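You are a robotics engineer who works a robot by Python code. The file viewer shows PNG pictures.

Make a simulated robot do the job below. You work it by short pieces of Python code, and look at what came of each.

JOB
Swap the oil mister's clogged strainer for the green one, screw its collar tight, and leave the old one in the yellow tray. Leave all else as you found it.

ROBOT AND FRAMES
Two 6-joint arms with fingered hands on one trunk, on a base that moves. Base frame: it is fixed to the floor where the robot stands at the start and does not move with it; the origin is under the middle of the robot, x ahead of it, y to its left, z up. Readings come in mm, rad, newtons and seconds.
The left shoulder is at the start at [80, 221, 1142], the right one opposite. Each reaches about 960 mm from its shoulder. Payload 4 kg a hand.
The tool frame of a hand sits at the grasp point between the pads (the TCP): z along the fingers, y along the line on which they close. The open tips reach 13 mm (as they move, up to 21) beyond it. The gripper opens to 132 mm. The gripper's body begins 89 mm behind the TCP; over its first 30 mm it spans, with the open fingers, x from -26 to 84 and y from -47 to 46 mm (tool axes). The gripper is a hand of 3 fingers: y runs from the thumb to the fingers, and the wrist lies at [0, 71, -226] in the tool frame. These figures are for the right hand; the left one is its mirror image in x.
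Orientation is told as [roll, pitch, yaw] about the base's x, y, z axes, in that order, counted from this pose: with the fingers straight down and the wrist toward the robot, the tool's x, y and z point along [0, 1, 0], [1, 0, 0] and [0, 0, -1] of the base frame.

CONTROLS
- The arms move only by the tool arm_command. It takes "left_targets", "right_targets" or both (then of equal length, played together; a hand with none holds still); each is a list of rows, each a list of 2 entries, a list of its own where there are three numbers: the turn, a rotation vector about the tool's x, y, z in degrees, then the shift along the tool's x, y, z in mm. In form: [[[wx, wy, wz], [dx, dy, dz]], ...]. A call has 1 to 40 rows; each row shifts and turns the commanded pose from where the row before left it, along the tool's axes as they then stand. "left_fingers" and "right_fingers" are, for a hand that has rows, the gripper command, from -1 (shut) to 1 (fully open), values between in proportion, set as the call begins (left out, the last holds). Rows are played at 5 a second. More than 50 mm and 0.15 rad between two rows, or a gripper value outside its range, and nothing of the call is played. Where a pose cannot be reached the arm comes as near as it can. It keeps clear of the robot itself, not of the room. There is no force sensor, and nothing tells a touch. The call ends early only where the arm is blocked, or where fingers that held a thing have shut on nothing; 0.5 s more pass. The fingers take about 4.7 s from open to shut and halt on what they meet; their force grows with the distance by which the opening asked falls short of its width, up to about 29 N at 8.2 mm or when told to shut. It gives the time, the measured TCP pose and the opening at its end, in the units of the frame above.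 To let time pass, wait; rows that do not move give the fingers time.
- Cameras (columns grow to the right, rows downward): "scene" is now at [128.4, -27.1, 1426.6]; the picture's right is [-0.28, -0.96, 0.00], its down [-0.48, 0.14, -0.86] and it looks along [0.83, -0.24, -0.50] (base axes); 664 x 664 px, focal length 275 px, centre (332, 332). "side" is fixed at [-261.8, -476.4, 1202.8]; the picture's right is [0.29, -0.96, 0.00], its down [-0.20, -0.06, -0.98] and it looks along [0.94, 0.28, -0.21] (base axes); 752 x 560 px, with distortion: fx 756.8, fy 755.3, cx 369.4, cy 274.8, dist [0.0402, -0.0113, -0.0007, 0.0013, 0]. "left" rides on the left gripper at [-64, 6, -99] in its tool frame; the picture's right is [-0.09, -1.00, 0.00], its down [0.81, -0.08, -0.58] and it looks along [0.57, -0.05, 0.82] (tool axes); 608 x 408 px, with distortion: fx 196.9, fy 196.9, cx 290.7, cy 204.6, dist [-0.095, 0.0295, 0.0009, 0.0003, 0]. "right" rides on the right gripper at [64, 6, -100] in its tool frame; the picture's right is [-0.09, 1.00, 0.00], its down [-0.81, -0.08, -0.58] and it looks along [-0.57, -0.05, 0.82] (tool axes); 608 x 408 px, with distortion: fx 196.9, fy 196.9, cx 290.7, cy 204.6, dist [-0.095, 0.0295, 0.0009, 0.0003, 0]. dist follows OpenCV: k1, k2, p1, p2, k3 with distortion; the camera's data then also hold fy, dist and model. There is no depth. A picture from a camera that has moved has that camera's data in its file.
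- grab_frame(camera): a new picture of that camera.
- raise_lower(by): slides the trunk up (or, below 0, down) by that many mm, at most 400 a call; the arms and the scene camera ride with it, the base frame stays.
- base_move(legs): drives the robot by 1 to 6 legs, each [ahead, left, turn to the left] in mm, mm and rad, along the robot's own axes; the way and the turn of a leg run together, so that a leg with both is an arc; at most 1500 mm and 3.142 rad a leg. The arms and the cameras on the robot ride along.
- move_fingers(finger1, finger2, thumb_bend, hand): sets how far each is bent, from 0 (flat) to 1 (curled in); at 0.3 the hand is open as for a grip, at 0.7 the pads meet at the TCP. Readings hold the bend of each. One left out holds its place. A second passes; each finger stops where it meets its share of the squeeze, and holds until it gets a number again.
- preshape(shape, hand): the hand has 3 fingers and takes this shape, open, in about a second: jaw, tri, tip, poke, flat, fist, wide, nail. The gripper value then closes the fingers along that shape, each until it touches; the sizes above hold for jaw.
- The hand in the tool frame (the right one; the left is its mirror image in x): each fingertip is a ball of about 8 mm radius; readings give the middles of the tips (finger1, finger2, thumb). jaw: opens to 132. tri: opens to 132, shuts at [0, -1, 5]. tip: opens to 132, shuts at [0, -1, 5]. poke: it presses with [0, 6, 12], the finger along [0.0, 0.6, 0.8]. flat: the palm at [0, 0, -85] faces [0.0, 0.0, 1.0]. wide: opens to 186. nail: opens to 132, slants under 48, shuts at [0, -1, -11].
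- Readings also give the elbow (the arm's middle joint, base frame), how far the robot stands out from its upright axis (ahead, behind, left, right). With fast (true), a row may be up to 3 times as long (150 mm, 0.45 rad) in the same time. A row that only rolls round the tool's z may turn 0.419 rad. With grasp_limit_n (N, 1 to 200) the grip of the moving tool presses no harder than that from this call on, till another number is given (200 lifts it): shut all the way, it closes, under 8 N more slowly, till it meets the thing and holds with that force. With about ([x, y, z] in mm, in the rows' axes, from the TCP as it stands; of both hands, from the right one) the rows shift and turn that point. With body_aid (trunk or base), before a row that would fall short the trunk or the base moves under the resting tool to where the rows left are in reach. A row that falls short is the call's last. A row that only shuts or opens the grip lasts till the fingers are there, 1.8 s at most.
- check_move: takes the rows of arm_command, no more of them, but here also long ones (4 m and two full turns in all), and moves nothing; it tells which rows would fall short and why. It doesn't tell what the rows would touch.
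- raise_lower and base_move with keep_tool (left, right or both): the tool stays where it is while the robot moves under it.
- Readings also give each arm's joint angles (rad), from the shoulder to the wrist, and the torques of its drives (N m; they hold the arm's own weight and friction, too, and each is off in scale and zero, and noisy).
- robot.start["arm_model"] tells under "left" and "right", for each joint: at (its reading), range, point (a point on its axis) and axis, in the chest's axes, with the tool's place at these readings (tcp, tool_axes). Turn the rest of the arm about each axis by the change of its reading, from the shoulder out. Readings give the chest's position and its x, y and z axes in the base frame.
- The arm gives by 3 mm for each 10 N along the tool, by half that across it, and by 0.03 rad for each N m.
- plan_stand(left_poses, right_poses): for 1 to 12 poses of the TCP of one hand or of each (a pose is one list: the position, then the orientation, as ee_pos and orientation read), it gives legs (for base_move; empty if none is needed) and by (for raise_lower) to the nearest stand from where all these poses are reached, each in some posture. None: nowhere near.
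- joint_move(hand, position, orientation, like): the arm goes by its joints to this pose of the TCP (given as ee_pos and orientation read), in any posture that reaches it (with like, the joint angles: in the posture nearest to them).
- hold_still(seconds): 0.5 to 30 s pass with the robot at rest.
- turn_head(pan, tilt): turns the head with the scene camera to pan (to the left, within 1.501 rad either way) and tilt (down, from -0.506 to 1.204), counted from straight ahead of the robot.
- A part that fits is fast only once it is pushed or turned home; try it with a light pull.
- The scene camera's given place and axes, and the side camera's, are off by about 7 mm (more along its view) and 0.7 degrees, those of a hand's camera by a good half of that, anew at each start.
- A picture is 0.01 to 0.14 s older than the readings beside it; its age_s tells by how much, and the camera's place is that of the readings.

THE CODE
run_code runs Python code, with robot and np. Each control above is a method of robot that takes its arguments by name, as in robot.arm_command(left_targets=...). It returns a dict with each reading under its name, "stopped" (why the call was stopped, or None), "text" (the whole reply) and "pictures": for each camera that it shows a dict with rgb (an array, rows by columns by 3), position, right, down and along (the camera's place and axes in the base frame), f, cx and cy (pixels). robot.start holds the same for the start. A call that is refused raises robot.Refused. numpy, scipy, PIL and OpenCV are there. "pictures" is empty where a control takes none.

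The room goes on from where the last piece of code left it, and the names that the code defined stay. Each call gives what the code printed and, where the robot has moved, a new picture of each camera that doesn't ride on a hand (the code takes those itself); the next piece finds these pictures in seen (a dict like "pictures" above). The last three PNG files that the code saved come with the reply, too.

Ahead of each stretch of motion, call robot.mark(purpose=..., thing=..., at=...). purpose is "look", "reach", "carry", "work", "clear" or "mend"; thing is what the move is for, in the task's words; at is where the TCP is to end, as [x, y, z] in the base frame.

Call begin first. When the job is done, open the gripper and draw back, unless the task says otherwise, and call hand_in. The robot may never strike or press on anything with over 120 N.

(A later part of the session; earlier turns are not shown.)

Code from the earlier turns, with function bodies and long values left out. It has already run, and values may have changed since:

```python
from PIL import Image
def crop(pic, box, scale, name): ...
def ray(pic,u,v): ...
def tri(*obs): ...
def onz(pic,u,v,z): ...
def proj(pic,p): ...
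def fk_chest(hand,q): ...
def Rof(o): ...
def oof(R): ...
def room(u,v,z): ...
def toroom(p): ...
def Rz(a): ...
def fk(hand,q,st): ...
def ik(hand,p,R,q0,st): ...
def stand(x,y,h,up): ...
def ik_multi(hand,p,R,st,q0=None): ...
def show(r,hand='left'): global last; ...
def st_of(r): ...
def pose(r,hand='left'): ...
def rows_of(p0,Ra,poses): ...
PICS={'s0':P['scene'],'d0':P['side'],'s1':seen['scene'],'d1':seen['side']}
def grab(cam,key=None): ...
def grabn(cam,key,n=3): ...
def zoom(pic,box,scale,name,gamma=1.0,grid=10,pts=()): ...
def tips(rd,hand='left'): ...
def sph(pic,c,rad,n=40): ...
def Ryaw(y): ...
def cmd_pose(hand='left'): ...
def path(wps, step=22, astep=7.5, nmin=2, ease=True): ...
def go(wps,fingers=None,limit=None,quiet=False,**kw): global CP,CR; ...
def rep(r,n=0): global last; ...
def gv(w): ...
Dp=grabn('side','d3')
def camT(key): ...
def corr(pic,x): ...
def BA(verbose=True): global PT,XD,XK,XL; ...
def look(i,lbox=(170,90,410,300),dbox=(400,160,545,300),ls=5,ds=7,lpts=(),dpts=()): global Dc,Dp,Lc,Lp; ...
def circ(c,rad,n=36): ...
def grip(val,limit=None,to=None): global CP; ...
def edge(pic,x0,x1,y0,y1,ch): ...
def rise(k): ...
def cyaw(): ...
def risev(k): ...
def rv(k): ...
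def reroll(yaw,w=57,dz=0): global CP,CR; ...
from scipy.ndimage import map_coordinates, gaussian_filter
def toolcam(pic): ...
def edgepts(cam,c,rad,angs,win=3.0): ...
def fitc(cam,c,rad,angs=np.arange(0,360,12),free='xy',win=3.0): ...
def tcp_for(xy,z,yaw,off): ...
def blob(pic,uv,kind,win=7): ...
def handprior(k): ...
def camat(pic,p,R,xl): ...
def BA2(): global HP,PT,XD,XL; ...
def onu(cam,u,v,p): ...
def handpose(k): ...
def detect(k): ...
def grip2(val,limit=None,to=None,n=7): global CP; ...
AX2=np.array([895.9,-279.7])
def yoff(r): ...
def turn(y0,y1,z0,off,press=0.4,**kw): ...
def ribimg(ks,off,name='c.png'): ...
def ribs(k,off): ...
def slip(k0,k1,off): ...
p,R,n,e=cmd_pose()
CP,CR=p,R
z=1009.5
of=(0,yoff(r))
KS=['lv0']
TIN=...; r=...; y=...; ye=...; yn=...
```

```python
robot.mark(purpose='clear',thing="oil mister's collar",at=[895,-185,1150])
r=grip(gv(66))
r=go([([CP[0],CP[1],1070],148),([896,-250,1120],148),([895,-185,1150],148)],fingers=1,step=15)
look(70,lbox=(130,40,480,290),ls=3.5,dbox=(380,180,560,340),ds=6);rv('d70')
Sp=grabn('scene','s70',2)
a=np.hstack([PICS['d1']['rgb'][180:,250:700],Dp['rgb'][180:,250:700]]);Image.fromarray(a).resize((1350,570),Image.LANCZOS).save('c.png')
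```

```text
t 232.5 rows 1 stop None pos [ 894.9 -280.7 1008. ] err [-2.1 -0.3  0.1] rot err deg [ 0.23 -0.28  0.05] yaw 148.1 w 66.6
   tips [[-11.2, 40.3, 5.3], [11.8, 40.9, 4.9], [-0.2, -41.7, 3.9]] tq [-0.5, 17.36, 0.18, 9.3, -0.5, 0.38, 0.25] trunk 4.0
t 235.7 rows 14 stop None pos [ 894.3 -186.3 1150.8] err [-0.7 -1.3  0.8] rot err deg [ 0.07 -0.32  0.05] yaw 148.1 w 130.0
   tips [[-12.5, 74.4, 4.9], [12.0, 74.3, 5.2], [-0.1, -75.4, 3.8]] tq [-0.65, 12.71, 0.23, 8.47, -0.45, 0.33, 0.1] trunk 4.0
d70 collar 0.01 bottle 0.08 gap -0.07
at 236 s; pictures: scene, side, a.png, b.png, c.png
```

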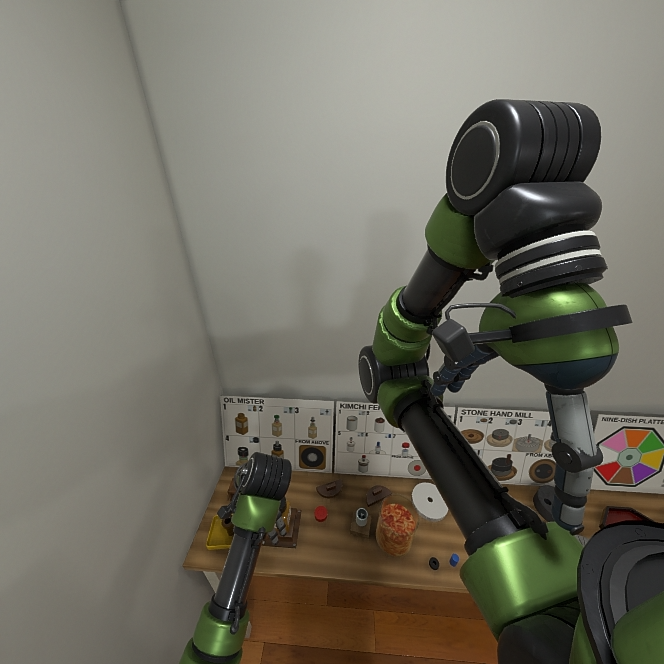

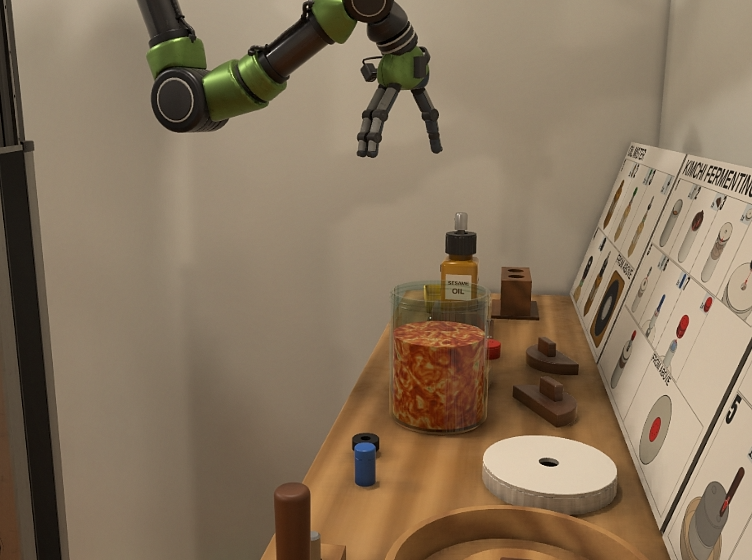

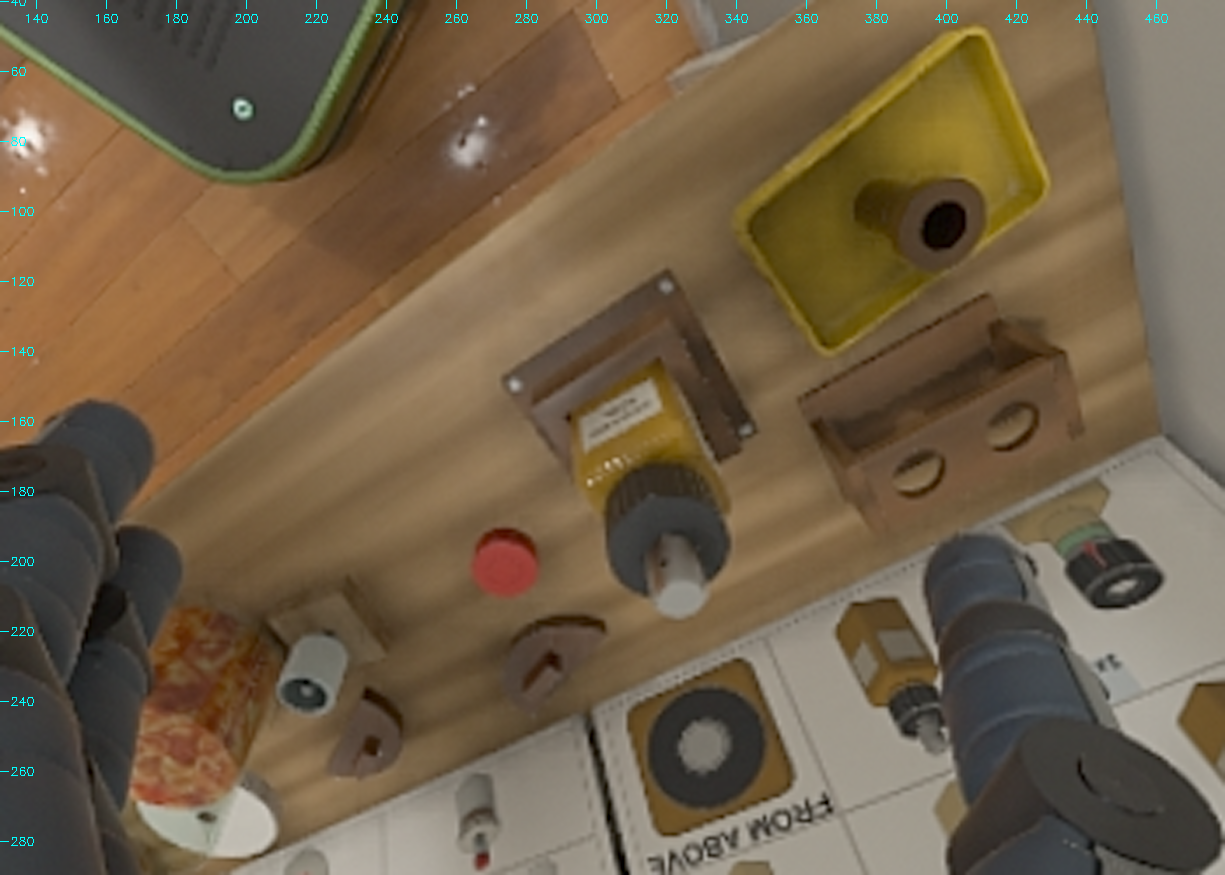

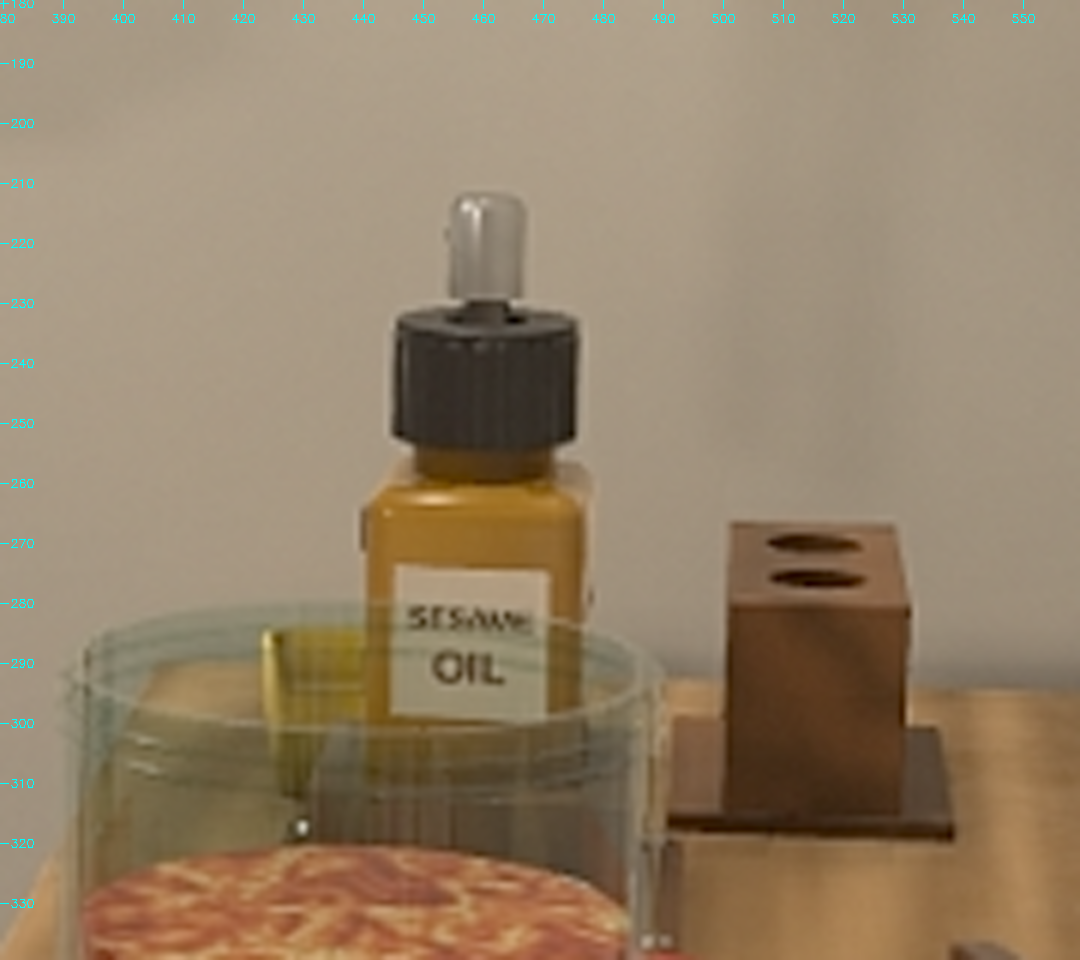

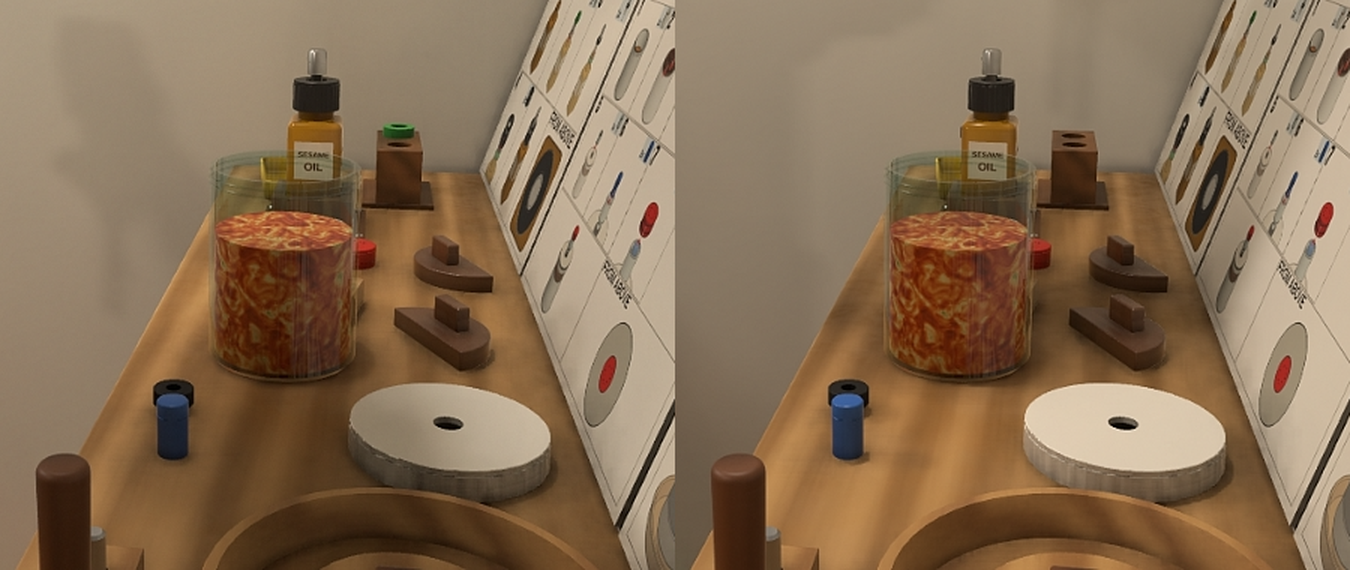

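Request:
hand_in()

```text
Handed in.
```

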